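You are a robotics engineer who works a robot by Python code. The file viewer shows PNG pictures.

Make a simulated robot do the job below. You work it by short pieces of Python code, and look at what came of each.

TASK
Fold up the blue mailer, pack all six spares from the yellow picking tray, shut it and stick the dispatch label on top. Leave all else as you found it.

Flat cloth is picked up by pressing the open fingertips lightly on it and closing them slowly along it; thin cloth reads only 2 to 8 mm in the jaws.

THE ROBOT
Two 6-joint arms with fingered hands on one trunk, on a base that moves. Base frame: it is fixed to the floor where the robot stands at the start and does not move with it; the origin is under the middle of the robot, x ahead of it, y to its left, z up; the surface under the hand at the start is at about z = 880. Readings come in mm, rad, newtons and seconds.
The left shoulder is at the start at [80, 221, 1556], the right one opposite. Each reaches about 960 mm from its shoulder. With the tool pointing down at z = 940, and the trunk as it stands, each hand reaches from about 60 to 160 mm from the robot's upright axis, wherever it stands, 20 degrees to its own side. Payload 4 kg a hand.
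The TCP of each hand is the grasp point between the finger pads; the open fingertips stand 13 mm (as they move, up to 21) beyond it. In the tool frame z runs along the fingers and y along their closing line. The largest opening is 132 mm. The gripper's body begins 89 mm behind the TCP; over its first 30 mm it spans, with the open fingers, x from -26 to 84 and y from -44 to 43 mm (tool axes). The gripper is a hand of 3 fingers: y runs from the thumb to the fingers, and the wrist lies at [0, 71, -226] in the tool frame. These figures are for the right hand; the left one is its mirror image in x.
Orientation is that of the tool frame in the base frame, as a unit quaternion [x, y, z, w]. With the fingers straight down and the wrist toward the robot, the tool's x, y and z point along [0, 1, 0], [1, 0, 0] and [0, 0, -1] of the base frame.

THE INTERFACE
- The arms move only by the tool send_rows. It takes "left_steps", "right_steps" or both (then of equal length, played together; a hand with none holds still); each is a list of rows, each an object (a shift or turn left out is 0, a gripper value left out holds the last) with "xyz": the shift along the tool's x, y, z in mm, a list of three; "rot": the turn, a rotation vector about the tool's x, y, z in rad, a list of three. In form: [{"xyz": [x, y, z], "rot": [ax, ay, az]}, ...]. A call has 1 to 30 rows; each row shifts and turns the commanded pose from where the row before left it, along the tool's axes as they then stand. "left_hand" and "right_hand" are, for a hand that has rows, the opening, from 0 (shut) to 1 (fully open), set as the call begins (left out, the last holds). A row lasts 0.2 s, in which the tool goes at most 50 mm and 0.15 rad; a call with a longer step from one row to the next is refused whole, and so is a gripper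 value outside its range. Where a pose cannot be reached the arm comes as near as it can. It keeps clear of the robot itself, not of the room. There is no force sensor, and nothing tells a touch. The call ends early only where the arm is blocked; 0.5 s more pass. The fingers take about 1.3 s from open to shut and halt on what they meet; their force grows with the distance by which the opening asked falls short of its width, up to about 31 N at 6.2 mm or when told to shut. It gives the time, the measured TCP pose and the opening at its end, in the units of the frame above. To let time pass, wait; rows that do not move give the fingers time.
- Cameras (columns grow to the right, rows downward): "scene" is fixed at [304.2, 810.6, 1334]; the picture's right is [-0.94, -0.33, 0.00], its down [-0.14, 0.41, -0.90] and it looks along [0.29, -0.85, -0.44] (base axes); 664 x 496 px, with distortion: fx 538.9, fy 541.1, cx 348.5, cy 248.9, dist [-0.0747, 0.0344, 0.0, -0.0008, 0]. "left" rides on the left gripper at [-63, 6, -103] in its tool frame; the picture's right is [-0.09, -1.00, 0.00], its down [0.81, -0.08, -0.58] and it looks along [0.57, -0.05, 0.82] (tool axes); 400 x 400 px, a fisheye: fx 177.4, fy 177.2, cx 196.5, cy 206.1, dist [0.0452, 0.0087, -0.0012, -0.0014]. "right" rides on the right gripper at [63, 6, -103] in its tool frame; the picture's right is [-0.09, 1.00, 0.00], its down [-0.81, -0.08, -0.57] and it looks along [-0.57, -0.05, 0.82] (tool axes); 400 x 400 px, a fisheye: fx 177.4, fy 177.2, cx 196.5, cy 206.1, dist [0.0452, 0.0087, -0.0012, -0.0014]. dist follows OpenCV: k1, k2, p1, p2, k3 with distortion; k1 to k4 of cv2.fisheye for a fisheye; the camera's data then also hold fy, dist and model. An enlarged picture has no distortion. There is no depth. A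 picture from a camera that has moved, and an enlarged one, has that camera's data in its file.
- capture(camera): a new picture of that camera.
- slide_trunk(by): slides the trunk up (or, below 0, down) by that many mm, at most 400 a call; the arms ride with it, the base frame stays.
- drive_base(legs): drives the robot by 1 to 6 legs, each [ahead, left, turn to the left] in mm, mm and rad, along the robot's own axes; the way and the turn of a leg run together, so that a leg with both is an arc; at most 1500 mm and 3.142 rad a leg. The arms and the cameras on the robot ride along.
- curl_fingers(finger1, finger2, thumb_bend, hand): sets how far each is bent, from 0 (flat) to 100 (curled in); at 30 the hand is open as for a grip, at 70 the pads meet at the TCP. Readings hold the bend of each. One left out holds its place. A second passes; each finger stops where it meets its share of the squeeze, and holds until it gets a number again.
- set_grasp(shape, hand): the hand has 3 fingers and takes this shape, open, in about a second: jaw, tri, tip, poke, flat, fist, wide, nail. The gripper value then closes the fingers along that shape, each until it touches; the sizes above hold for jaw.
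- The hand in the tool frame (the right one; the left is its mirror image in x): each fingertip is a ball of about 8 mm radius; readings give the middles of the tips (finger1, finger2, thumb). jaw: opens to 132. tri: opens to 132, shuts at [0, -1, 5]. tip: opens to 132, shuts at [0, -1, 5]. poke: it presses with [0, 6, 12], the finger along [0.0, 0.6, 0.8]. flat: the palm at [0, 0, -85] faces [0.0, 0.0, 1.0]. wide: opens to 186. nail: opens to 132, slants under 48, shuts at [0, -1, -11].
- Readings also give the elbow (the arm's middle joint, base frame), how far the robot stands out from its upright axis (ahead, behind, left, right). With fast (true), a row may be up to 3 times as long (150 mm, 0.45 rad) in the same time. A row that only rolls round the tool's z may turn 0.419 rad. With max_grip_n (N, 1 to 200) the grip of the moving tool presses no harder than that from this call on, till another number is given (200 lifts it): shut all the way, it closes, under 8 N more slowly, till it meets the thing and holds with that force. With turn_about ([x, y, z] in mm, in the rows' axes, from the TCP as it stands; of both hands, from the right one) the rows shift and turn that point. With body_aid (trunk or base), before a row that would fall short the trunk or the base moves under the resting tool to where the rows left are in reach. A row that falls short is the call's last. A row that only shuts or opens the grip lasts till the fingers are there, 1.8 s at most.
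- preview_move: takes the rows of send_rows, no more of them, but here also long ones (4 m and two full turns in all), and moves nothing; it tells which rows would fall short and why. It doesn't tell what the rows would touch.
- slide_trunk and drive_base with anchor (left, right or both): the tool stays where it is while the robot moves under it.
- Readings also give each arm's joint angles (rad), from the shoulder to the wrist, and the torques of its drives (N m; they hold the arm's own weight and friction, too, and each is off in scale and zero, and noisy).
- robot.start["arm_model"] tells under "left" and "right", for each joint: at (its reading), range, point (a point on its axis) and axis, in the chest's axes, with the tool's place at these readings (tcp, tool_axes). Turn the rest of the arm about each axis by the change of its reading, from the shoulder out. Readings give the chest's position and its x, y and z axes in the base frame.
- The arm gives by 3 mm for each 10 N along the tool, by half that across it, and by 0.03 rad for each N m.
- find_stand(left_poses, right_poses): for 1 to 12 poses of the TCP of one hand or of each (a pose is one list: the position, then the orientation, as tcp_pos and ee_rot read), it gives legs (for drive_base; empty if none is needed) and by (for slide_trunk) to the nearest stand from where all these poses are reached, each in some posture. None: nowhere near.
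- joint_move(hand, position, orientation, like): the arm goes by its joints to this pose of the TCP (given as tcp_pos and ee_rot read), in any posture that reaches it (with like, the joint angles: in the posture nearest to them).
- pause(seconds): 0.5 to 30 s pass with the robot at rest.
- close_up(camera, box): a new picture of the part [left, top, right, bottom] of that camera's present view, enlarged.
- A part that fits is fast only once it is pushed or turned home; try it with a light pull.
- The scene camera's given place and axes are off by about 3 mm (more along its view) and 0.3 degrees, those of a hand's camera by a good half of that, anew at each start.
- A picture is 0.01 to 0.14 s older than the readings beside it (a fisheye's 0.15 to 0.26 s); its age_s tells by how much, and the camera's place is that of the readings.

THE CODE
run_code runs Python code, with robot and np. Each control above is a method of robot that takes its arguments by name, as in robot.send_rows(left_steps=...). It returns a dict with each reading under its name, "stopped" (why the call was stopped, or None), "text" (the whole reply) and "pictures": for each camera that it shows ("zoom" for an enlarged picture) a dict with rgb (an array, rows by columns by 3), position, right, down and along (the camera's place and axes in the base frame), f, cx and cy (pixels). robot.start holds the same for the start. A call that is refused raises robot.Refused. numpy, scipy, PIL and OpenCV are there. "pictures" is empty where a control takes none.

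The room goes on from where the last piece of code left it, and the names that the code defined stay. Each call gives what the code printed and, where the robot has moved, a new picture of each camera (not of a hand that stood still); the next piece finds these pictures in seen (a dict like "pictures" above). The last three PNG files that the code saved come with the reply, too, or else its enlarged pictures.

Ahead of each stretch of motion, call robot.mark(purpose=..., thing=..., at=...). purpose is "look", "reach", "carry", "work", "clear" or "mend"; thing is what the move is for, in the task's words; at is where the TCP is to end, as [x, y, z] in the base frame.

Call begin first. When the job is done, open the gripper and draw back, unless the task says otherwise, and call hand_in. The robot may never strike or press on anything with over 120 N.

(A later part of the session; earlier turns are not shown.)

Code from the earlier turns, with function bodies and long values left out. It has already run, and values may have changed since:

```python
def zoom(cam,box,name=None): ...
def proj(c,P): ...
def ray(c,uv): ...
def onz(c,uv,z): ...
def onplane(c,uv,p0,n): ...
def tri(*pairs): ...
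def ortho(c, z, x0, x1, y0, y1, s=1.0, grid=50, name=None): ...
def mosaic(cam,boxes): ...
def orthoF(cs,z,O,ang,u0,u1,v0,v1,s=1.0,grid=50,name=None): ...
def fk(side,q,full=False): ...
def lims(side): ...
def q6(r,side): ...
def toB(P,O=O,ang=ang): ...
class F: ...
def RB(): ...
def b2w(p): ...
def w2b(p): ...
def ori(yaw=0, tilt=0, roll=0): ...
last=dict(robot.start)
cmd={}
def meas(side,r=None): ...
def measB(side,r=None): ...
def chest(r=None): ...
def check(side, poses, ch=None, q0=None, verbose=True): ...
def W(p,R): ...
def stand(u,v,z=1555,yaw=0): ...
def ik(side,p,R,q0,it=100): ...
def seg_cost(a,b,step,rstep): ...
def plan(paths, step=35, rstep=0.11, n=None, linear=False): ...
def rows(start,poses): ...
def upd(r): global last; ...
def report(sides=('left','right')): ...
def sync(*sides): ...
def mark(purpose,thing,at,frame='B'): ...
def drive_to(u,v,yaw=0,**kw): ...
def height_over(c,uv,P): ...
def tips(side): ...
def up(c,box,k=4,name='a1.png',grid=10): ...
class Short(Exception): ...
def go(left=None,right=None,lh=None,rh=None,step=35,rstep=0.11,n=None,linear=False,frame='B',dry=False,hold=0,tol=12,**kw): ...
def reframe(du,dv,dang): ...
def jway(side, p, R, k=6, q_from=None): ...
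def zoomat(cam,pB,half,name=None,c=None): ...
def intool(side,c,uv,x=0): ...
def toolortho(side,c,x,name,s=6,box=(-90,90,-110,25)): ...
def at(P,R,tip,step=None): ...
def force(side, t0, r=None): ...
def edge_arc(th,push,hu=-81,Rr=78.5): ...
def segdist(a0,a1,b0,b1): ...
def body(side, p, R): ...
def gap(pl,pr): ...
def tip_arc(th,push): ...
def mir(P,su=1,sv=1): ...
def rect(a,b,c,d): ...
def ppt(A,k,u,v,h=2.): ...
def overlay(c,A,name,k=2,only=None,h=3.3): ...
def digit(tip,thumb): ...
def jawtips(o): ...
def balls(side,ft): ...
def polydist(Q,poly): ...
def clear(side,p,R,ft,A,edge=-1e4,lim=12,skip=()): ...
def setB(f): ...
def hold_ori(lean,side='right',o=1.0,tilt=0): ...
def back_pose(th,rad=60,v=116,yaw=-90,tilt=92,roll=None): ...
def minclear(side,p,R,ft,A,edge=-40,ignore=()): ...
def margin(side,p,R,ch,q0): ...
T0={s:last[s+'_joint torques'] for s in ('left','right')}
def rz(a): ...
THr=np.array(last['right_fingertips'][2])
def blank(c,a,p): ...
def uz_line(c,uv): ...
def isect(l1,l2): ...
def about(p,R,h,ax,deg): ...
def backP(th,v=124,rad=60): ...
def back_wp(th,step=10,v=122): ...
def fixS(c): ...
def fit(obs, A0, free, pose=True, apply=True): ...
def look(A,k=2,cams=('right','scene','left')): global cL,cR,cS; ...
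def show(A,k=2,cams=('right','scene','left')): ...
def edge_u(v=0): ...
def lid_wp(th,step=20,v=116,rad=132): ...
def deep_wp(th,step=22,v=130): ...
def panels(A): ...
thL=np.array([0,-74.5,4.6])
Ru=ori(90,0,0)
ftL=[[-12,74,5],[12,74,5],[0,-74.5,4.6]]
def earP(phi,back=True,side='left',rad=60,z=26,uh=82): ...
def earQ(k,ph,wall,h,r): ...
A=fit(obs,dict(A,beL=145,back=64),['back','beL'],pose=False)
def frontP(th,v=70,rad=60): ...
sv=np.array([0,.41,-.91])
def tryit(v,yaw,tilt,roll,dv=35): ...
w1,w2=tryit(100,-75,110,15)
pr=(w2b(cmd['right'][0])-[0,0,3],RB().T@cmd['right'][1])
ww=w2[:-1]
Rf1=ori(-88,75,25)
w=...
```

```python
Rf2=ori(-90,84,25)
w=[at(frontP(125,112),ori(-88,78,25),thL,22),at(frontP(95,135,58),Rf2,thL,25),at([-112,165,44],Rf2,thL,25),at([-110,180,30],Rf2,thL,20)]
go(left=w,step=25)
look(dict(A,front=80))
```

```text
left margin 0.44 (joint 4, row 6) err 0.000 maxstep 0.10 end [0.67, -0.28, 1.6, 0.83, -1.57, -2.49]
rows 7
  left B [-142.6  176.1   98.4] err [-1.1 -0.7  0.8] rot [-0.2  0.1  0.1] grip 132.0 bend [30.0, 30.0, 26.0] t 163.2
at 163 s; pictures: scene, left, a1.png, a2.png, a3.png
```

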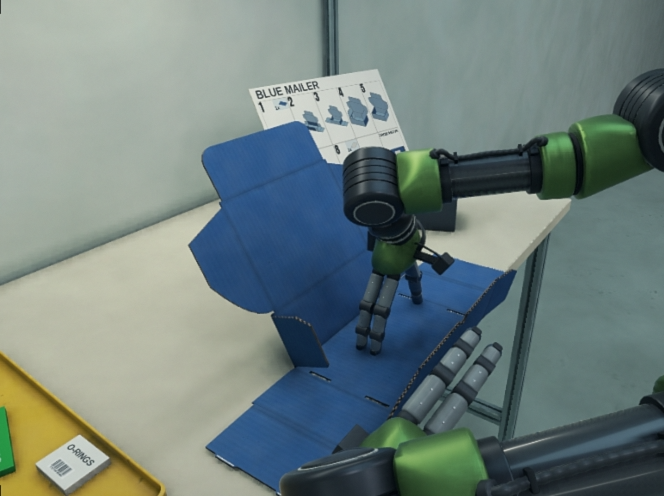

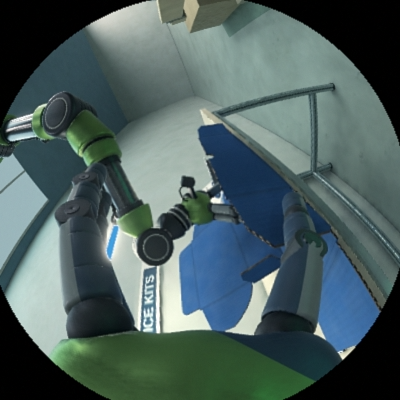

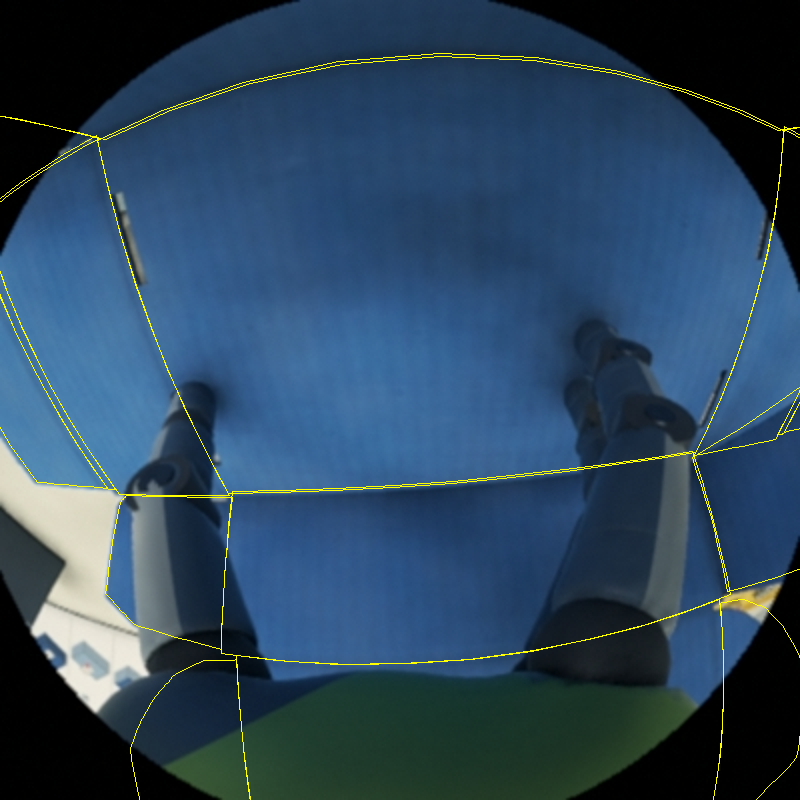

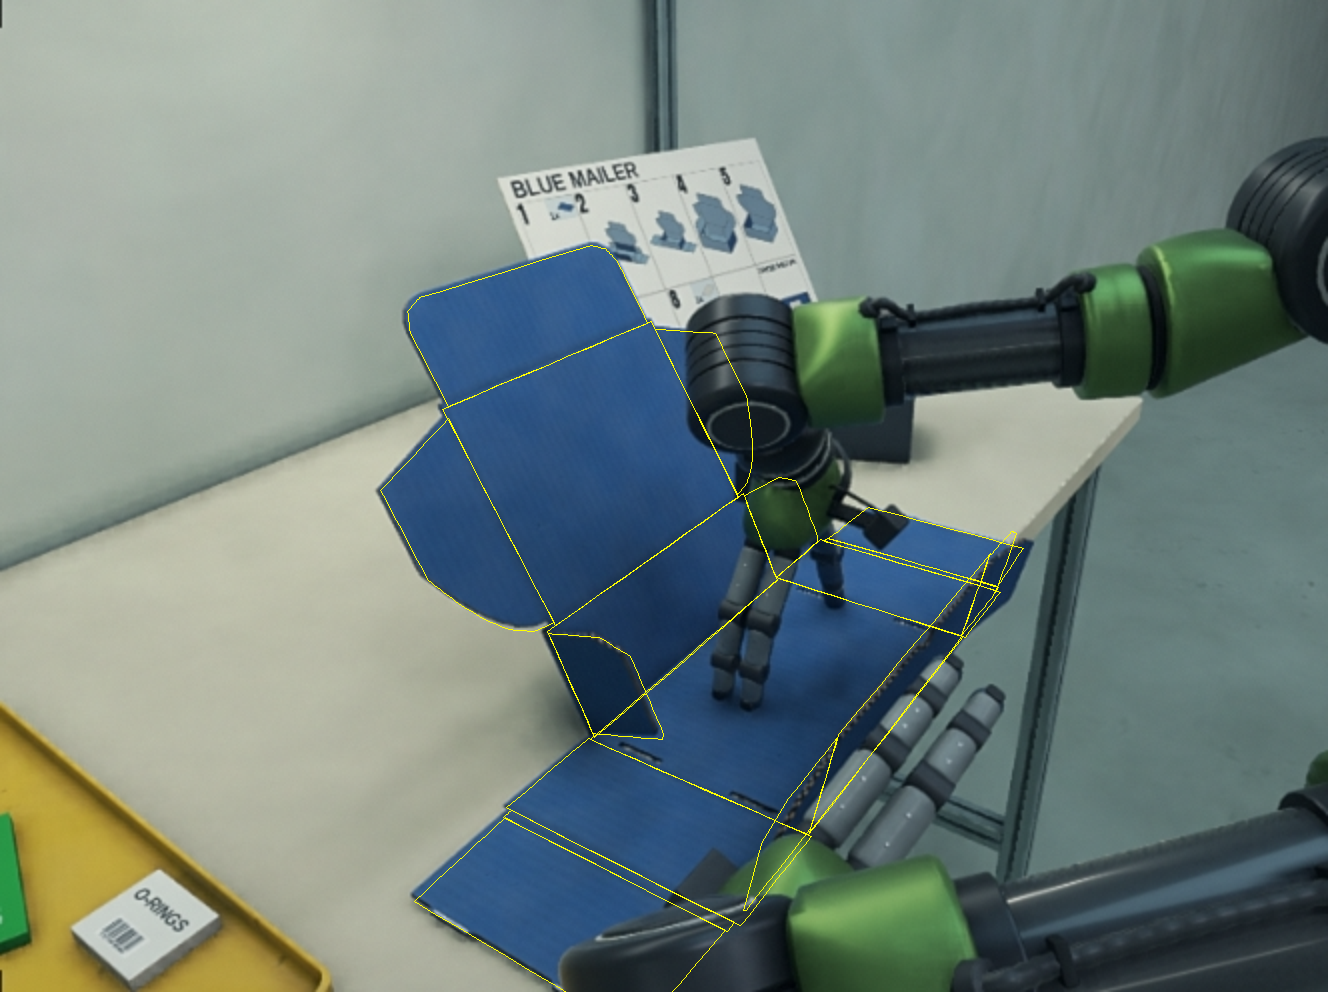

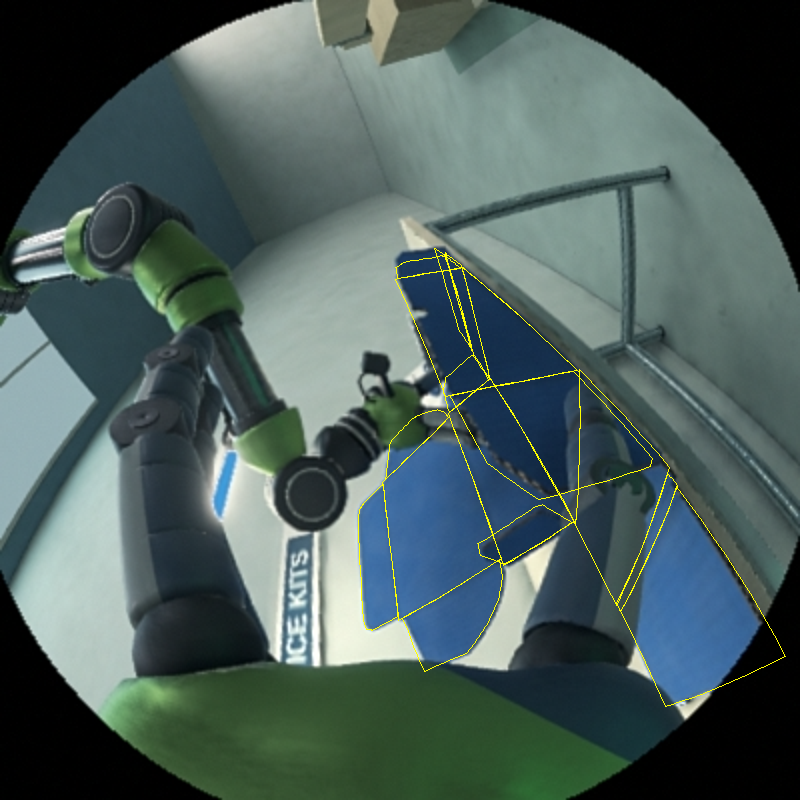

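```python
reframe(2,0,-0.4)
A['front']=73
seq=((0,76,26,57),(25,79,25,57),(50,80,24,56),(75,80,22,56),(100,78,20,56),(122,76,18,57),(140,75,16,58),(155,74,15,58))
w=[at(earQ('feL',ph,wl_,h,r),Rf2,thL) for ph,wl_,h,r in seq]
for (ph,wl_,h,r),x in zip(seq,w): print(ph,(x[0]+Rf2@thL).round(),clear('left',*x,ftL,dict(A,front=wl_,feL=ph)),gap(W(*x),cmd['right']))
mark('work','mailer ear',w[-1][0])
go(left=w,step=17,hold=3)
print(tips('left'),force('left',T0['left']))
look(dict(A,feL=155))
```

```text
0 [-97. 180.  25.] th2-feL:0 th1-feL:1 (150, 'fing', 'wrist')
25 [-71. 179.  29.] th2-feL:0 th1-feL:11 (131, 'fing', 'wrist')
50 [-49. 166.  32.] th2-feL:0 (109, 'fing', 'wrist')
75 [-34. 147.  33.] th2-feL:0 (87, 'fing', 'wrist')
100 [-30. 123.  33.] th2-feL:0 (69, 'fing', 'wrist')
122 [-34. 101.  32.] th2-feL:0 (61, 'fing', 'wrist')
140 [-42.  85.  29.] th2-feL:0 th1-feL:11 (62, 'fing', 'wrist')
155 [-53.  74.  26.] th2-feL:0 th1-feL:6 (69, 'fing', 'wrist')
left margin 0.46 (joint 4, row 0) err 0.000 maxstep 0.05 end [0.21, -0.24, 1.55, 0.9, -1.22, -2.21]
rows 14
  left B [-87.1  70.   94.6] err [-2.3 -1.2  1.5] rot [-0.1  0.  -0.1] grip 131.9 bend [30.0, 30.0, 30.0] t 166.5
[[-128.7   55.9  156.1]
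 [-107.1   57.3  166.4]
 [ -55.2   74.    26.8]] [1.2 5.1 1.9]
at 167 s; pictures: scene, left, a1.png, a2.png, a3.png
```

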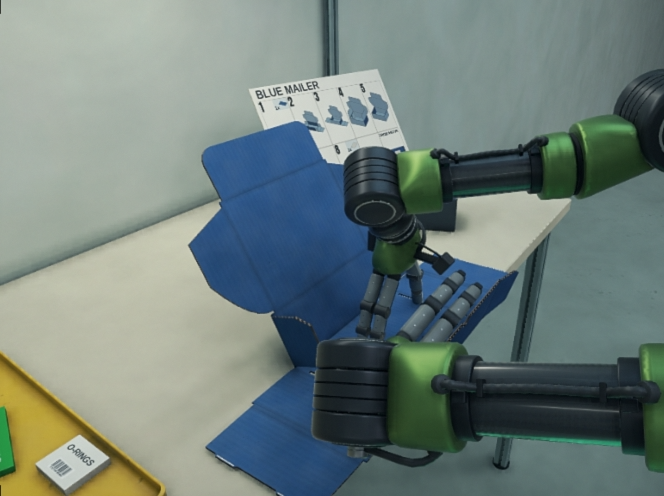

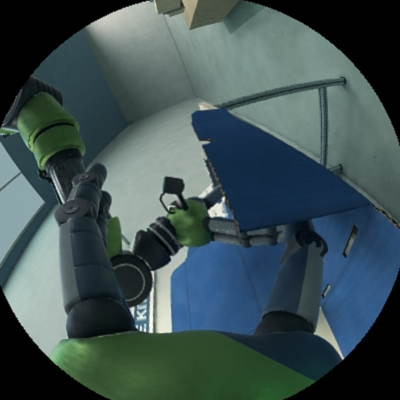

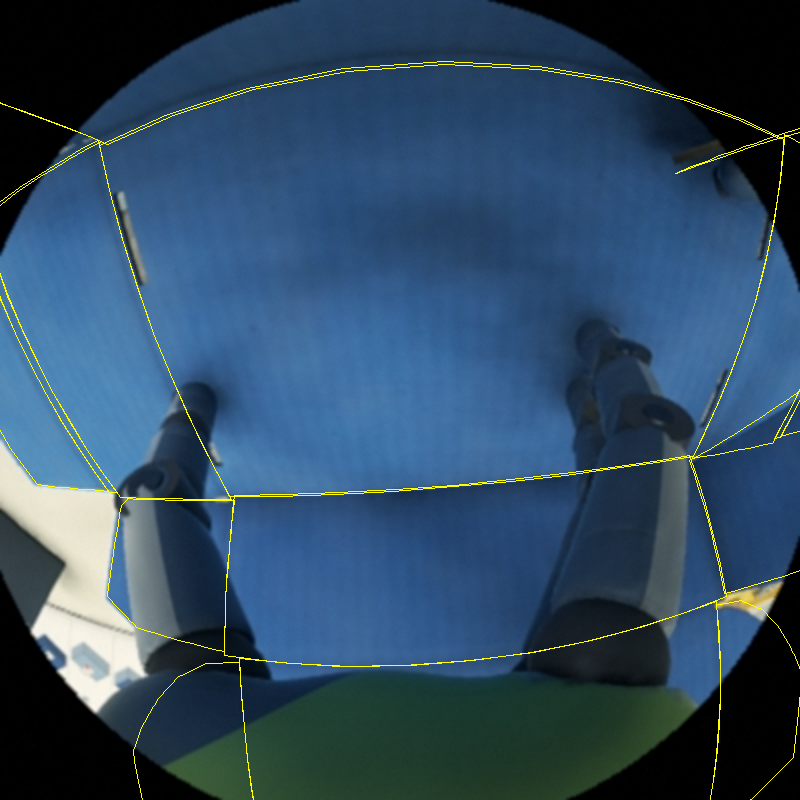

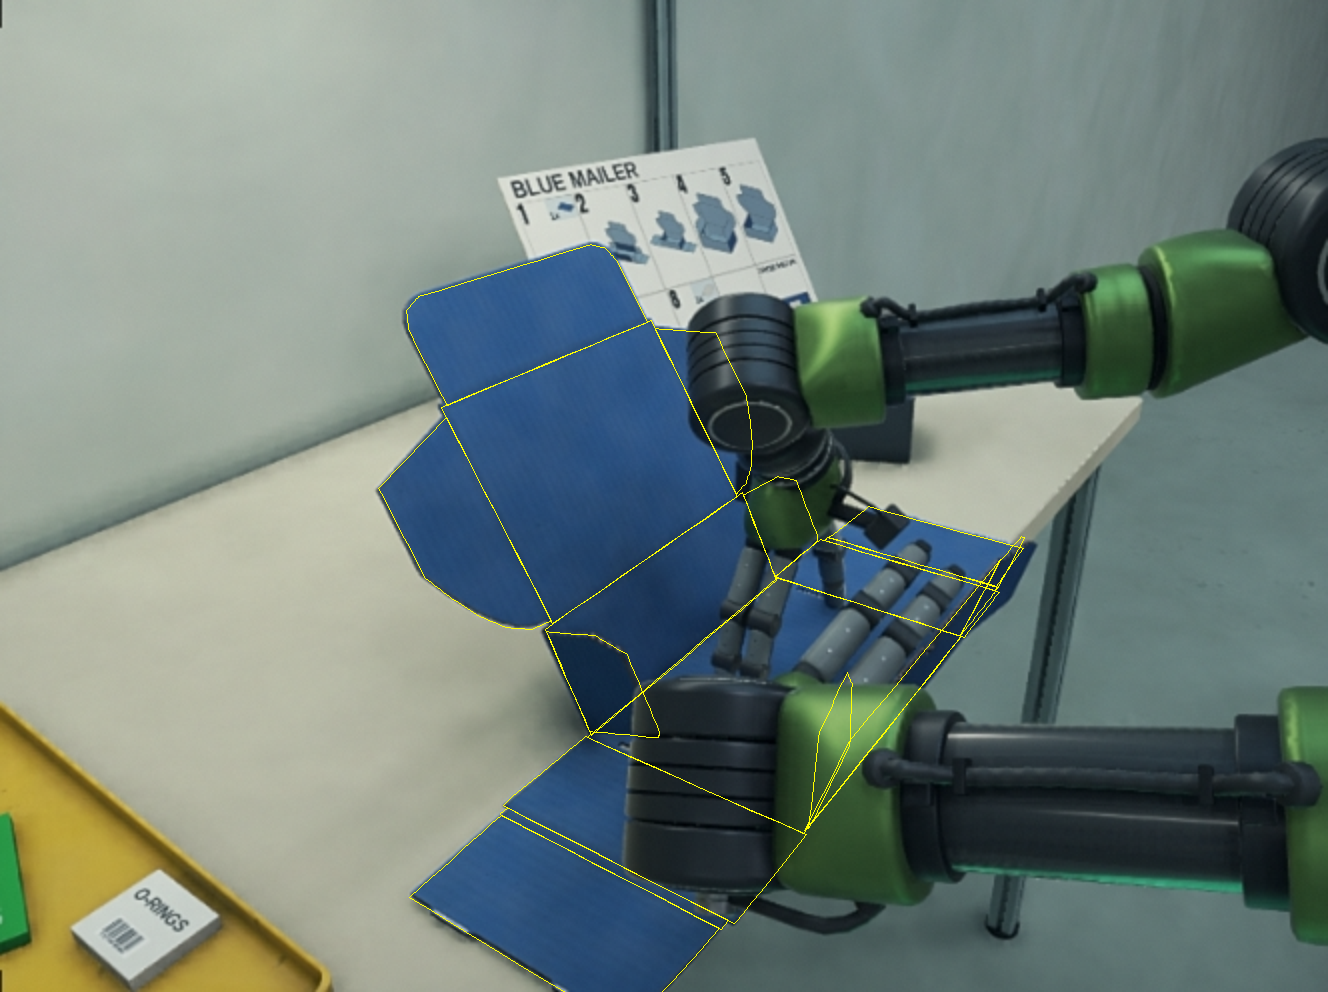

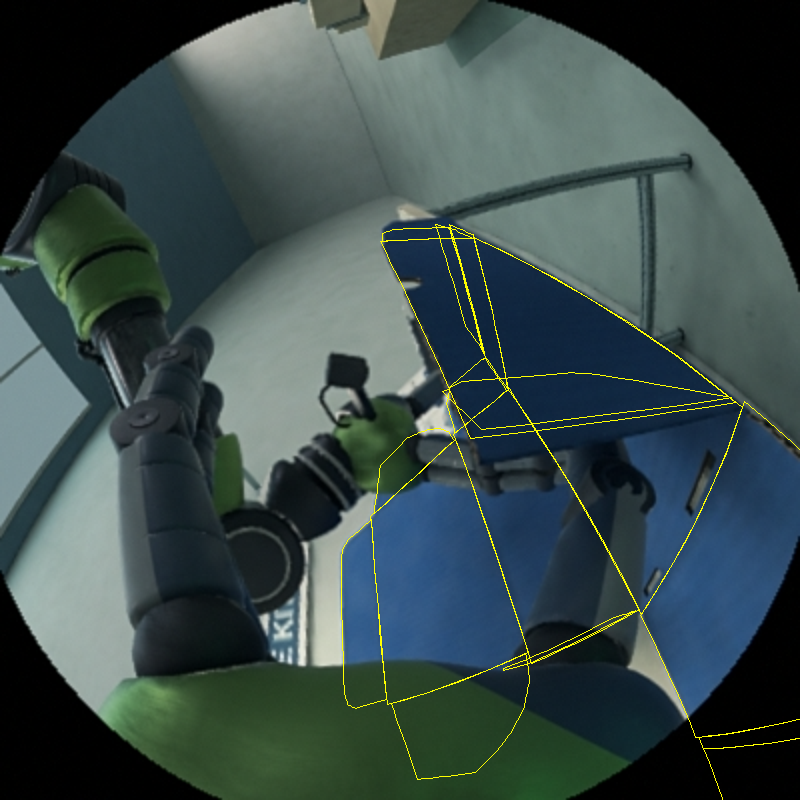

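```python
reframe(-1.5,0,0.3)
A.update(front=75,feL=80)
print(edge_u(200),edge_u(290))
def sideP(th,u,r,side='L',A_=None):
    sv=1 if side=='L' else -1
    return ppt({'o'+side:th},'o'+side,u,sv*(126+r),-7.5)
q=q6(last,'left')
for o in [(-60,105,10),(-65,105,15),(-55,100,10),(-50,100,0),(-60,95,15)]:
    R=ori(*o);print(o,(R@sv).round(2))
    for th in (-8,0,20,45,70,92):
        p=at(sideP(th,-68,66),R,thL);m,q_=margin('left',*p,chest(),q)
        print('   ',th,sideP(th,-68,66).round(),clear('left',*p,ftL,dict(A,oL=max(th,0)),edge=edge_u(200)),round(m,2),q_.round(2))
```

```text
-44.86590389261242 -41.93051032395657
(-60, 105, 10) [-0.5  0.8  0.2]
    -8 [-68. 190. -17.] th1-sL:4 th2-sL:4 th1-iL:4 th1-oL:5 th2-oL:5 th2-iL:5 0.58 [ 0.8 -0.1  1.1  1.1 -1.4 -2.4]
    0 [-68. 192.  -8.] th1-sL:-5 th2-sL:-4 th1-iL:-4 th2-iL:-4 th2-oL:-3 th1-oL:-1 0.56 [ 0.8 -0.1  1.1  1.1 -1.4 -2.4]
    20 [-68. 191.  16.] th2-oL:0 th1-sL:2 th2-sL:2 th1-iL:3 th2-iL:3 th1-oL:4 0.52 [ 0.8 -0.2  1.2  1.1 -1.5 -2.3]
    45 [-68. 179.  42.] th2-oL:0 th2-sL:6 th2-iL:10 th1-oL:11 th1-sL:11 th1-iL:11 0.52 [ 0.8 -0.3  1.4  1.1 -1.5 -2.2]
    70 [-68. 158.  61.] th2-oL:0 th2-sL:8 0.56 [ 0.7 -0.3  1.5  1.1 -1.4 -2.1]
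    92 [-68. 133.  68.] th2-feL:-5 th2-oL:0 th2-sL:8 0.64 [ 0.6 -0.4  1.6  1.2 -1.4 -2.1]
(-65, 105, 15) [-0.5  0.9  0.2]
    -8 [-68. 190. -17.] th1-iL:3 th1-sL:4 th2-sL:4 th2-iL:4 th1-oL:5 th2-oL:5 0.48 [ 0.8 -0.1  1.   1.1 -1.5 -2.5]
    0 [-68. 192.  -8.] th1-sL:-5 th2-sL:-5 th1-iL:-5 th2-iL:-5 th2-oL:-3 th1-oL:0 0.51 [ 0.8 -0.1  1.1  1.1 -1.5 -2.5]
    20 [-68. 191.  16.] th2-oL:0 th2-sL:2 th1-sL:3 th1-iL:3 th2-iL:3 th1-oL:5 0.49 [ 0.8 -0.1  1.2  1.1 -1.5 -2.4]
    45 [-68. 179.  42.] th2-oL:0 th2-sL:6 th2-iL:10 th1-sL:12 th1-iL:12 0.48 [ 0.8 -0.2  1.3  1.1 -1.5 -2.3]
    70 [-68. 158.  61.] th2-oL:0 th2-sL:8 0.52 [ 0.7 -0.3  1.5  1.1 -1.5 -2.2]
    92 [-68. 133.  68.] th2-feL:-5 th2-oL:0 th2-sL:8 0.59 [ 0.6 -0.3  1.5  1.2 -1.4 -2.2]
(-55, 100, 10) [-0.6  0.8  0.2]
    -8 [-68. 190. -17.] th1-oL:2 th1-sL:2 th2-oL:3 th2-sL:3 th1-iL:3 th2-iL:4 0.69 [ 0.8 -0.2  1.2  1.1 -1.3 -2.3]
    0 [-68. 192.  -8.] th2-sL:-6 th2-oL:-5 th1-sL:-5 th1-oL:-4 th1-iL:-4 th2-iL:-3 0.67 [ 0.8 -0.3  1.3  1.1 -1.3 -2.3]
    20 [-68. 191.  16.] th2-oL:0 th1-sL:0 th2-sL:0 th1-iL:1 th2-iL:1 th1-oL:2 0.64 [ 0.8 -0.3  1.4  1.1 -1.4 -2.2]
    45 [-68. 179.  42.] th2-oL:0 th2-sL:5 th1-sL:8 th2-iL:8 th1-oL:9 th1-iL:9 0.64 [ 0.7 -0.4  1.5  1.1 -1.4 -2.1]
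    70 [-68. 158.  61.] th2-oL:0 th2-sL:8 0.69 [ 0.7 -0.4  1.6  1.1 -1.3 -2. ]
    92 [-68. 133.  68.] th2-feL:-5 th2-oL:0 th2-sL:8 0.7 [ 0.5 -0.5  1.7  1.1 -1.2 -2. ]
(-50, 100, 0) [-0.6  0.7  0.2]
    -8 [-68. 190. -17.] th1-oL:2 th2-oL:2 th1-sL:2 th2-sL:3 th1-iL:4 th2-iL:4 0.68 [ 0.8 -0.3  1.3  1.1 -1.3 -2.1]
    0 [-68. 192.  -8.] th2-oL:-6 th2-sL:-5 th1-oL:-4 th1-sL:-4 th1-iL:-3 th2-iL:-3 0.66 [ 0.8 -0.3  1.3  1.1 -1.3 -2.1]
    20 [-68. 191.  16.] th2-oL:0 th1-sL:0 th2-sL:0 th1-oL:1 th1-iL:1 th2-iL:1 0.63 [ 0.8 -0.3  1.4  1.1 -1.4 -2. ]
    45 [-68. 179.  42.] th2-oL:0 th2-sL:5 th1-oL:8 th1-sL:8 th2-iL:8 th1-iL:9 0.63 [ 0.7 -0.4  1.5  1.1 -1.4 -1.9]
    70 [-68. 158.  61.] th2-oL:0 th2-sL:8 0.69 [ 0.7 -0.4  1.6  1.1 -1.3 -1.8]
    92 [-68. 133.  68.] th2-feL:-5 th2-oL:0 th2-sL:8 0.69 [ 0.5 -0.5  1.7  1.1 -1.2 -1.8]
(-60, 95, 15) [-0.5  0.8  0.3]
    -8 [-68. 190. -17.] th1-oL:0 th1-sL:0 th2-sL:0 th1-iL:0 th2-oL:1 th2-iL:1 0.68 [ 0.7 -0.3  1.3  1.  -1.3 -2.3]
    0 [-68. 192.  -8.] th1-sL:-7 th2-sL:-7 th2-oL:-6 th1-iL:-5 th2-iL:-5 th1-oL:-4 0.69 [ 0.7 -0.3  1.4  1.  -1.3 -2.3]
    20 [-68. 191.  16.] th1-sL:-2 th2-oL:-1 th2-sL:-1 th1-iL:-1 th2-iL:-1 th1-oL:1 0.66 [ 0.7 -0.3  1.5  1.  -1.4 -2.2]
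    45 [-68. 179.  42.] th2-oL:0 th2-sL:4 th1-sL:7 th1-iL:7 th2-iL:7 th1-oL:8 0.66 [ 0.7 -0.4  1.6  1.  -1.4 -2.1]
    70 [-68. 158.  61.] th2-oL:0 th2-sL:8 0.71 [ 0.6 -0.4  1.7  1.  -1.3 -2.1]
    92 [-68. 133.  68.] th2-feL:-5 th2-oL:0 th2-sL:8 0.7 [ 0.5 -0.5  1.7  1.  -1.2 -2. ]
at 167 s; pictures: none, as the robot has not moved
```

```python
Rs0=ori(-60,105,10)
pr0=(w2b(cmd['right'][0]),RB().T@cmd['right'][1])
wl=[at([-34,112,32],Rf2,thL,22),at([-32,160,38],Rf2,thL,25),at([-75,195,36],ori(-78,92,19),thL,30),at([-104,208,18],ori(-66,100,13),thL,25),at([-104,210,-19],Rs0,thL,22),at([-85,203,-21],Rs0,thL,20),at([-63,191,-20],Rs0,thL,18)]
wr=[pr0,pr0,at([21,-116,22],Ru,THr),at([20,-150,24],Ru,THr),at([20,-186,20],Ru,THr),at([20,-187,10],Ru,THr),at([20,-187,1],Ru,THr)]
P=go(left=wl,right=wr,dry=True);bad=False
for i,(p,R) in enumerate(P['left']):
    pb,Rb=w2b(p),RB().T@R
    print(i,(pb+Rb@thL).round(),clear('left',pb,Rb,ftL,A,edge=-45),(w2b(P['right'][i][0])+Ru@THr).round())
    if i>3 and minclear('left',pb,Rb,ftL,A,edge=-45)<2: bad=True
if not bad:
    mark('reach','mailer left side',wl[-1][0])
    go(left=wl,right=wr,tol=16)
    print(tips('left'),tips('right'))
    look(A)
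```

```text
left margin 0.40 (joint 4, row 7) err 0.000 maxstep 0.18 end [0.79, -0.11, 1.02, 1.14, -1.42, -2.42]
right margin 0.22 (joint 4, row 6) err 0.000 maxstep 0.06 end [-0.39, 0.22, 1.2, -0.65, -1.68, -1.2]
rows 13 every row is in reach
left fingertips at the last pose, as now bent (base frame): [[392.0, 419.0, 1000.0], [414.0, 427.0, 1004.0], [437.0, 394.0, 860.0]]
right fingertips at the last pose, as now bent (base frame): [[450.0, 155.0, 881.0], [473.0, 150.0, 881.0], [425.0, 8.0, 882.0]]
0 [-41.  92.  29.] th1-feL:-10 th0-feL:-3 th2-feL:6 [  21. -113.   -0.]
1 [-34. 112.  32.] th1-feL:-9 th2-feL:-8 [  21. -113.   -0.]
2 [-31. 135.  36.] th2-feL:-8 [  21. -113.   -0.]
3 [-32. 159.  38.]  [  21. -113.   -0.]
4 [-48. 178.  37.]  [  21. -114.    8.]
5 [-70. 192.  36.]  [  21. -115.   21.]
6 [-87. 201.  33.]  [  21. -122.   23.]
7 [-100.  206.   24.]  [  20. -139.   24.]
8 [-104.  209.   11.]  [  20. -159.   24.]
9 [-105.  211.  -14.]  [  20. -182.   22.]
10 [-96. 207. -20.]  [  20. -187.   15.]
11 [-77. 199. -21.] th2-oL:12 th2-sL:12 th2-iL:12 [  20. -187.    7.]
12 [-63. 191. -20.] th1-iL:5 th1-sL:7 th1-oL:8 th2-sL:8 th0-iL:8 th2-iL:8 [  20. -187.    1.]
left margin 0.40 (joint 4, row 7) err 0.000 maxstep 0.18 end [0.79, -0.11, 1.02, 1.14, -1.42, -2.42]
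right margin 0.22 (joint 4, row 6) err 0.000 maxstep 0.06 end [-0.39, 0.22, 1.2, -0.65, -1.68, -1.2]
rows 13
  left B [-87.3 205.8  49.2] err [-1.8  0.4 -0.5] rot [-0.2 -0.   0.1] grip 132.0 bend [30.0, 30.0, 26.0] t 169.7
  right B [  20.4 -112.9   14.1] err [ 0.5 -0.8  9.8] rot [ 0.4 -0.1  0.2] grip 131.8 bend [30.0, 30.0, 30.0] t 169.7
[[-114.8  204.9  119.6]
 [ -95.1  218.   123.4]
 [ -65.5  190.6  -21.6]] [[   7.9  -38.4    9.6]
 [  31.9  -38.8    9.2]
 [  21.  -187.9    9.6]]
at 170 s; pictures: scene, right, left, a1.png, a2.png, a3.png
```

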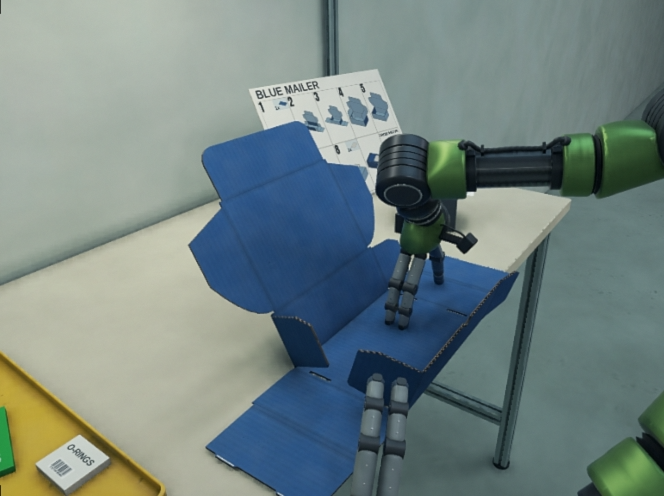

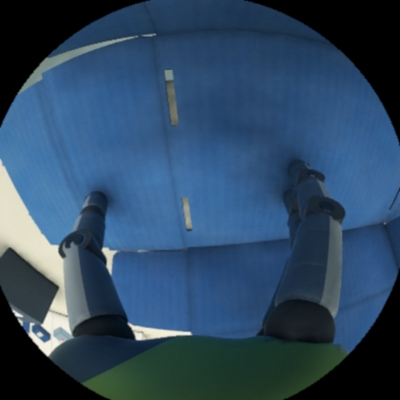

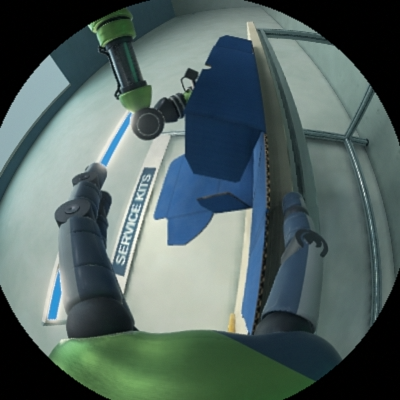

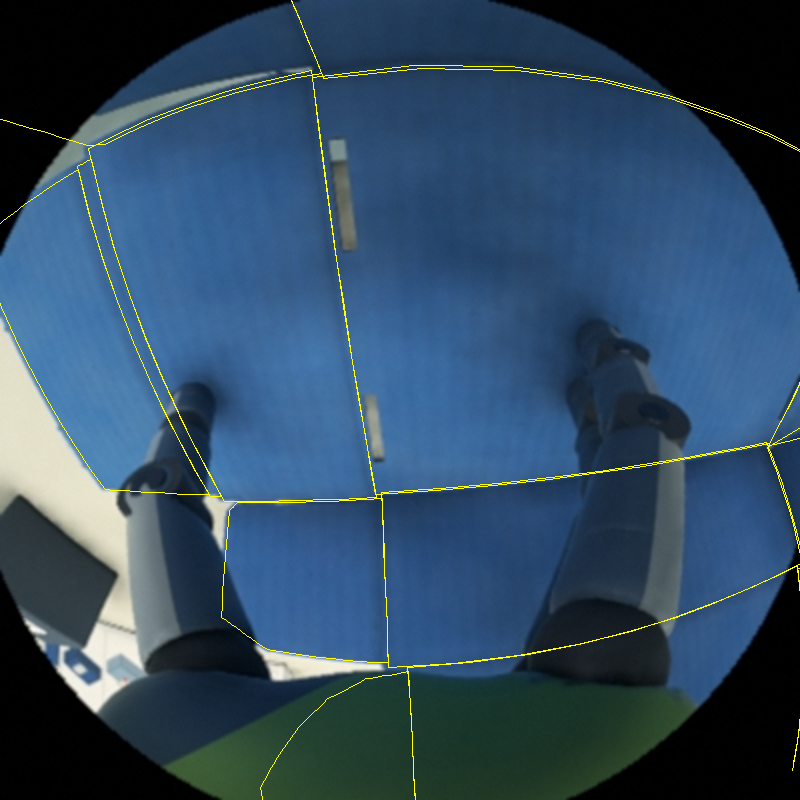

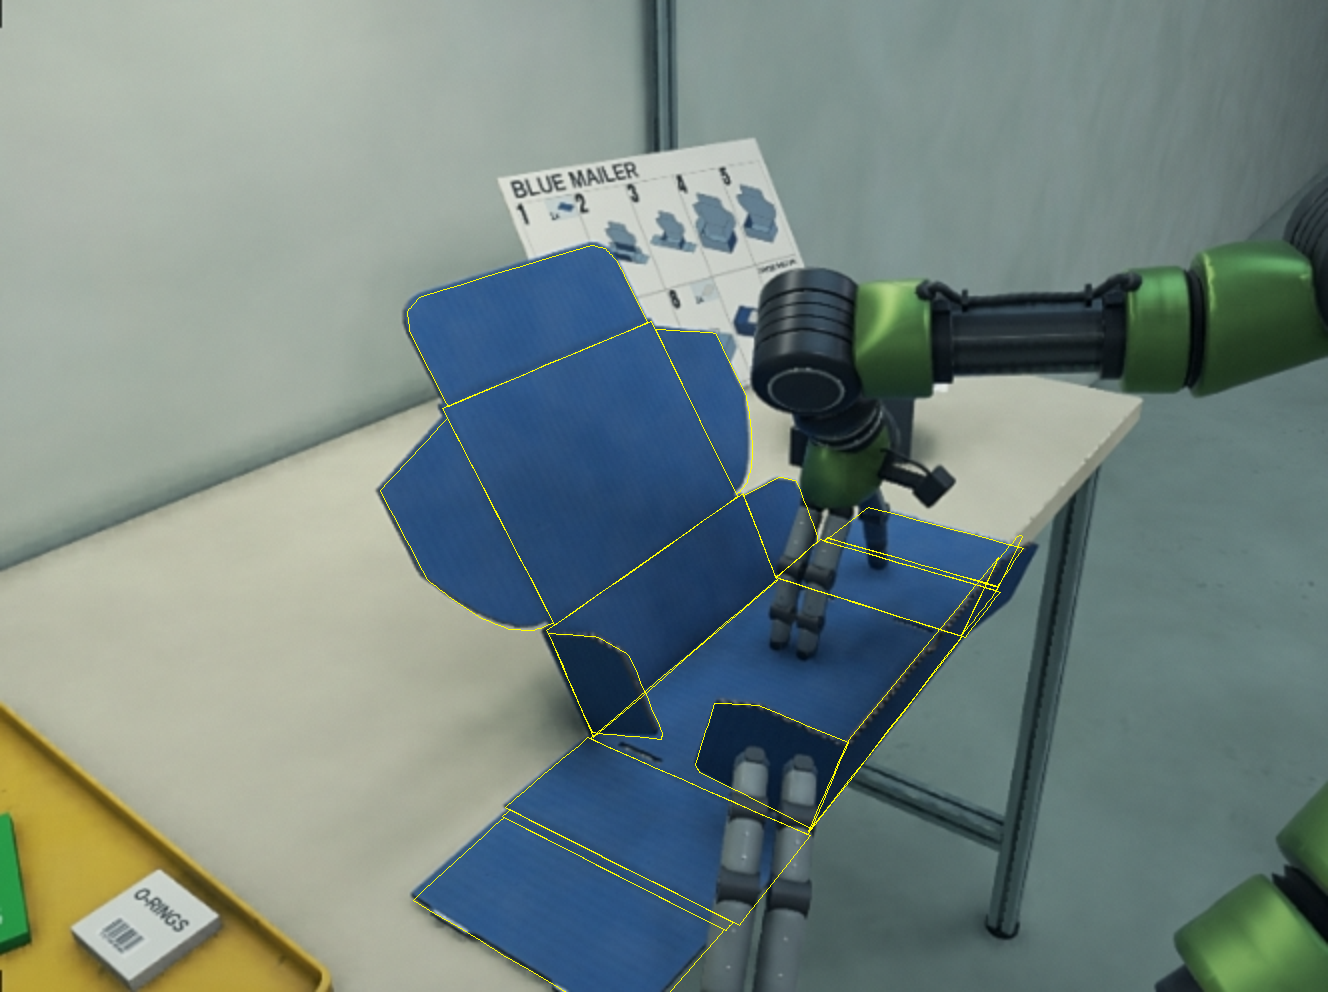

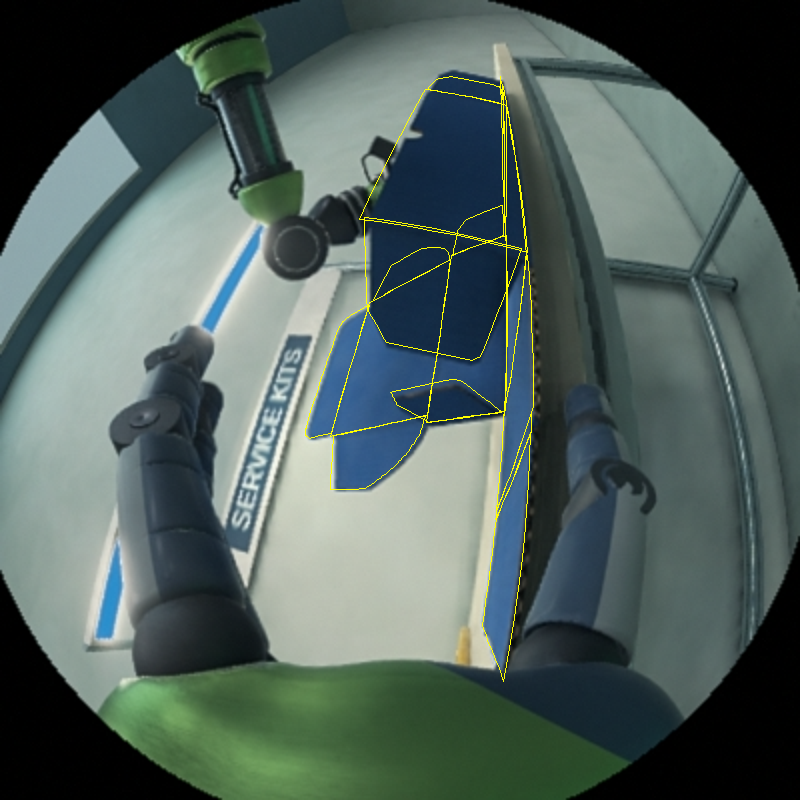

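```python
def jt(o,side='left'):
    y=8.3+66*o;return [[-12,y,5],[12,y,5],[0,-y-0.5,4]]
def TH(o): return np.array(jt(o)[2],float)
def FG(o): return np.array([0,8.3+66*o,5.])
ph1=[(0,-63,66,(-60,105,10)),(20,-63,66,(-61,105,10)),(40,-60,64,(-65,104,9)),(58,-52,61,(-72,103,7))]
ph2=[(70,-35,57,(-80,102,4)),(82,-15,53,(-87,100,1)),(91,0,50,(-90,97,0))]
q=q6(last,'left')
for o_,ph in ((1,ph1),(0.8,ph2[:1]),(0.62,ph2)):
  for th,u,r,o in ph:
    p=at(sideP(th,u,r),ori(*o),TH(o_ if o_!=0.8 else 0.62));m,q=margin('left',*p,chest(),q)
    print(o_,th,sideP(th,u,r).round(),clear('left',*p,jt(o_),dict(A,oL=th,feL=90,beL=90),edge=edge_u(200),lim=20),round(m,2),q.round(2),gap(W(*p),cmd['right']))
# roll
def rollpose(psi,o,side='L',zt=None,tho=91,u=0,ri=None):
    s=1 if side=='L' else -1
    Aa={'o'+side:tho,'s'+side:psi/2,'i'+side:psi/2}
    T=ppt(Aa,'o'+side,u,s*(126+zt),-7.5);d=np.linalg.norm(FG(o)-TH(o))
    rs=np.linspace(5,110,400);Pf=np.array([ppt(Aa,'i'+side,u,s*(213+r),-7.5) for r in rs]);dd=np.linalg.norm(Pf-T,axis=1)
    i=np.where(np.diff(np.sign(dd-d)))[0]
    i=i[-1] if len(i) else np.abs(dd-d).argmin()
    y=Pf[i]-T;tilt=np.degrees(np.arctan2(y[2],-s*y[1]))
    return T,tilt,rs[i],Aa
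for psi,o,zt in ((0,.62,50),(30,.62,48),(60,.62,46),(90,.62,42),(110,.5,42),(130,.35,42),(150,.2,42),(170,.07,42)):
    T,tilt,ri,Aa=rollpose(psi,o,zt=zt);p=at(T,ori(-90,tilt,0),TH(o));m,q=margin('left',*p,chest(),q)
    print(psi,o,T.round(),round(tilt),round(ri),clear('left',*p,jt(o),dict(A,**Aa,feL=90,beL=90),lim=15),round(m,2),gap(W(*p),cmd['right']))
```

```text
1 0 [-63. 192.  -8.] th1-sL:-6 th1-iL:-6 th2-sL:-5 th2-iL:-5 th2-oL:-3 th1-oL:-1 0.57 [ 0.8 -0.1  1.1  1.1 -1.4 -2.4] (227, 'fing', 'wrist')
1 20 [-63. 191.  16.] th2-oL:0 th1-sL:2 th2-sL:2 th1-iL:2 th2-iL:2 th1-oL:4 0.52 [ 0.8 -0.2  1.2  1.1 -1.5 -2.3] (218, 'fing', 'wrist')
1 40 [-60. 181.  36.] th2-oL:0 th2-sL:6 th1-sL:9 th2-iL:9 th1-oL:10 th1-iL:10 0.48 [ 0.7 -0.2  1.3  1.1 -1.5 -2.2] (200, 'fing', 'wrist')
1 58 [-52. 166.  49.] th2-oL:0 th2-sL:11 th1-oL:16 th1-sL:16 th2-iL:16 th1-iL:17 0.42 [ 0.6 -0.1  1.3  1.1 -1.6 -2.1] (180, 'fing', 'wrist')
0.8 70 [-35. 154.  52.] f12-iL:-5 f22-iL:-3 th2-oL:2 f11-iL:3 f21-iL:7 th0-table:19 0.43 [ 0.5  0.   1.1  1.  -1.6 -2.2] (165, 'fing', 'wrist')
0.62 70 [-35. 154.  52.] f12-iL:-8 f22-iL:-8 th2-oL:0 f11-iL:0 f21-iL:4 th2-sL:16 0.43 [ 0.5  0.   1.1  1.  -1.6 -2.2] (165, 'fing', 'wrist')
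0.62 82 [-15. 143.  53.] th2-oL:0 f12-iL:2 f22-iL:3 th2-feL:10 0.39 [ 0.4  0.1  1.   1.  -1.6 -2.1] (147, 'fing', 'wrist')
0.62 91 [  0. 135.  52.] th2-oL:0 th2-feL:9 th2-beL:12 f12-iL:13 f22-iL:13 0.4 [ 0.4  0.2  1.   0.9 -1.6 -2.1] (134, 'fing', 'wrist')
0 0.62 [  0. 135.  52.] 89 62 f12-iL:-1 f22-iL:-1 th2-oL:0 th2-feL:9 th2-beL:12 0.41 (122, 'fing', 'wrist')
30 0.62 [  0. 135.  50.] 70 58 f12-iL:-1 f22-iL:-1 th2-oL:0 th2-feL:8 th2-beL:11 0.41 (98, 'fing', 'wrist')
60 0.62 [  0. 135.  48.] 51 60 f12-iL:-1 f22-iL:-1 th2-oL:0 th2-feL:8 th2-beL:10 0.38 (79, 'fing', 'wrist')
90 0.62 [  0. 135.  44.] 31 69 f12-iL:-1 f22-iL:-1 th2-oL:0 th2-feL:7 th2-beL:9 0.29 (60, 'fing', 'wrist')
110 0.5 [  0. 135.  44.] 20 63 f12-iL:-1 f22-iL:-1 th2-oL:0 th2-feL:7 th2-beL:9 th1-oL:14 0.23 (30, 'wrist', 'wrist')
130 0.35 [  0. 135.  44.] 13 52 f12-iL:-1 f22-iL:-1 th2-oL:0 th2-feL:7 th2-beL:9 th1-oL:13 0.2 (9, 'wrist', 'wrist')
150 0.2 [  0. 135.  44.] 27 28 th2-oL:0 f12-iL:0 f22-iL:0 th2-feL:7 th2-beL:9 0.31 (70, 'wrist', 'wrist')
170 0.07 [  0. 135.  44.] 9 35 f12-iL:-6 f22-iL:-6 th2-oL:0 f12-feL:5 f22-beL:5 th2-feL:7 0.2 (6, 'wrist', 'wrist')
at 170 s; pictures: none, as the robot has not moved
```

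```python
ph=ph1+[(72,-35,55,(-80,103,4)),(83,-15,49,(-87,102,1)),(90,0,45,(-90,100,0))]
w=[at(sideP(th,u,r),ori(*o),TH(1)) for th,u,r,o in ph]
ok=True
for (th,u,r,o),p in zip(ph,w):
    Aa=dict(A,oL=th,feL=90,beL=90)
    print(th,clear('left',*p,jt(1),Aa,edge=edge_u(200),lim=25))
    if minclear('left',*p,jt(1),Aa,edge=edge_u(200),ignore=('th2','th1','th0'))<6: ok=False
go(left=w,step=18,dry=True)
if ok:
    mark('work','mailer left side',w[-1][0])
    upd(robot.set_grasp(shape='jaw',hand='left'))
    go(left=w,step=18)
    print(tips('left'),force('left',T0['left']))
    look(dict(A,oL=90,feL=90,beL=90))
```

```text
0 th1-sL:-6 th1-iL:-6 th2-sL:-5 th2-iL:-5 th2-oL:-3 th1-oL:-1
20 th2-oL:0 th1-sL:2 th2-sL:2 th1-iL:2 th2-iL:2 th1-oL:4
40 th2-oL:0 th2-sL:6 th1-sL:9 th2-iL:9 th1-oL:10 th1-iL:10
58 th2-oL:0 th2-sL:11 th1-oL:16 th1-sL:16 th2-iL:16 th1-iL:17
72 th2-oL:0 th2-sL:17 th2-feL:20 th1-oL:20 th1-sL:23 th2-iL:23
83 th2-oL:0 th2-feL:9 th1-oL:22 th2-sL:24
90 th2-oL:0 th2-feL:8 th2-beL:10 th1-oL:23
left margin 0.34 (joint 4, row 7) err 0.000 maxstep 0.10 end [0.4, 0.19, 0.99, 0.95, -1.66, -2.09]
rows 9 every row is in reach
left fingertips at the last pose, as now bent (base frame): [[479.0, 350.0, 1074.0], [503.0, 345.0, 1074.0], [485.0, 324.0, 926.0]]
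left margin 0.34 (joint 4, row 7) err 0.000 maxstep 0.10 end [0.4, 0.19, 0.99, 0.95, -1.66, -2.08]
rows 9
  left B [  0.8 152.6 122. ] err [0.8 0.2 2. ] rot [ 0.4  0.5 -0.2] grip 132.0 bend [30.0, 30.0, 26.0] t 172.9
[[-10.2 158.5 196.6]
 [ 13.7 159.9 196.1]
 [ -0.1 135.6  49.5]] [-1.1  4.6 -0.7]
at 173 s; pictures: scene, left, a1.png, a2.png, a3.png
```

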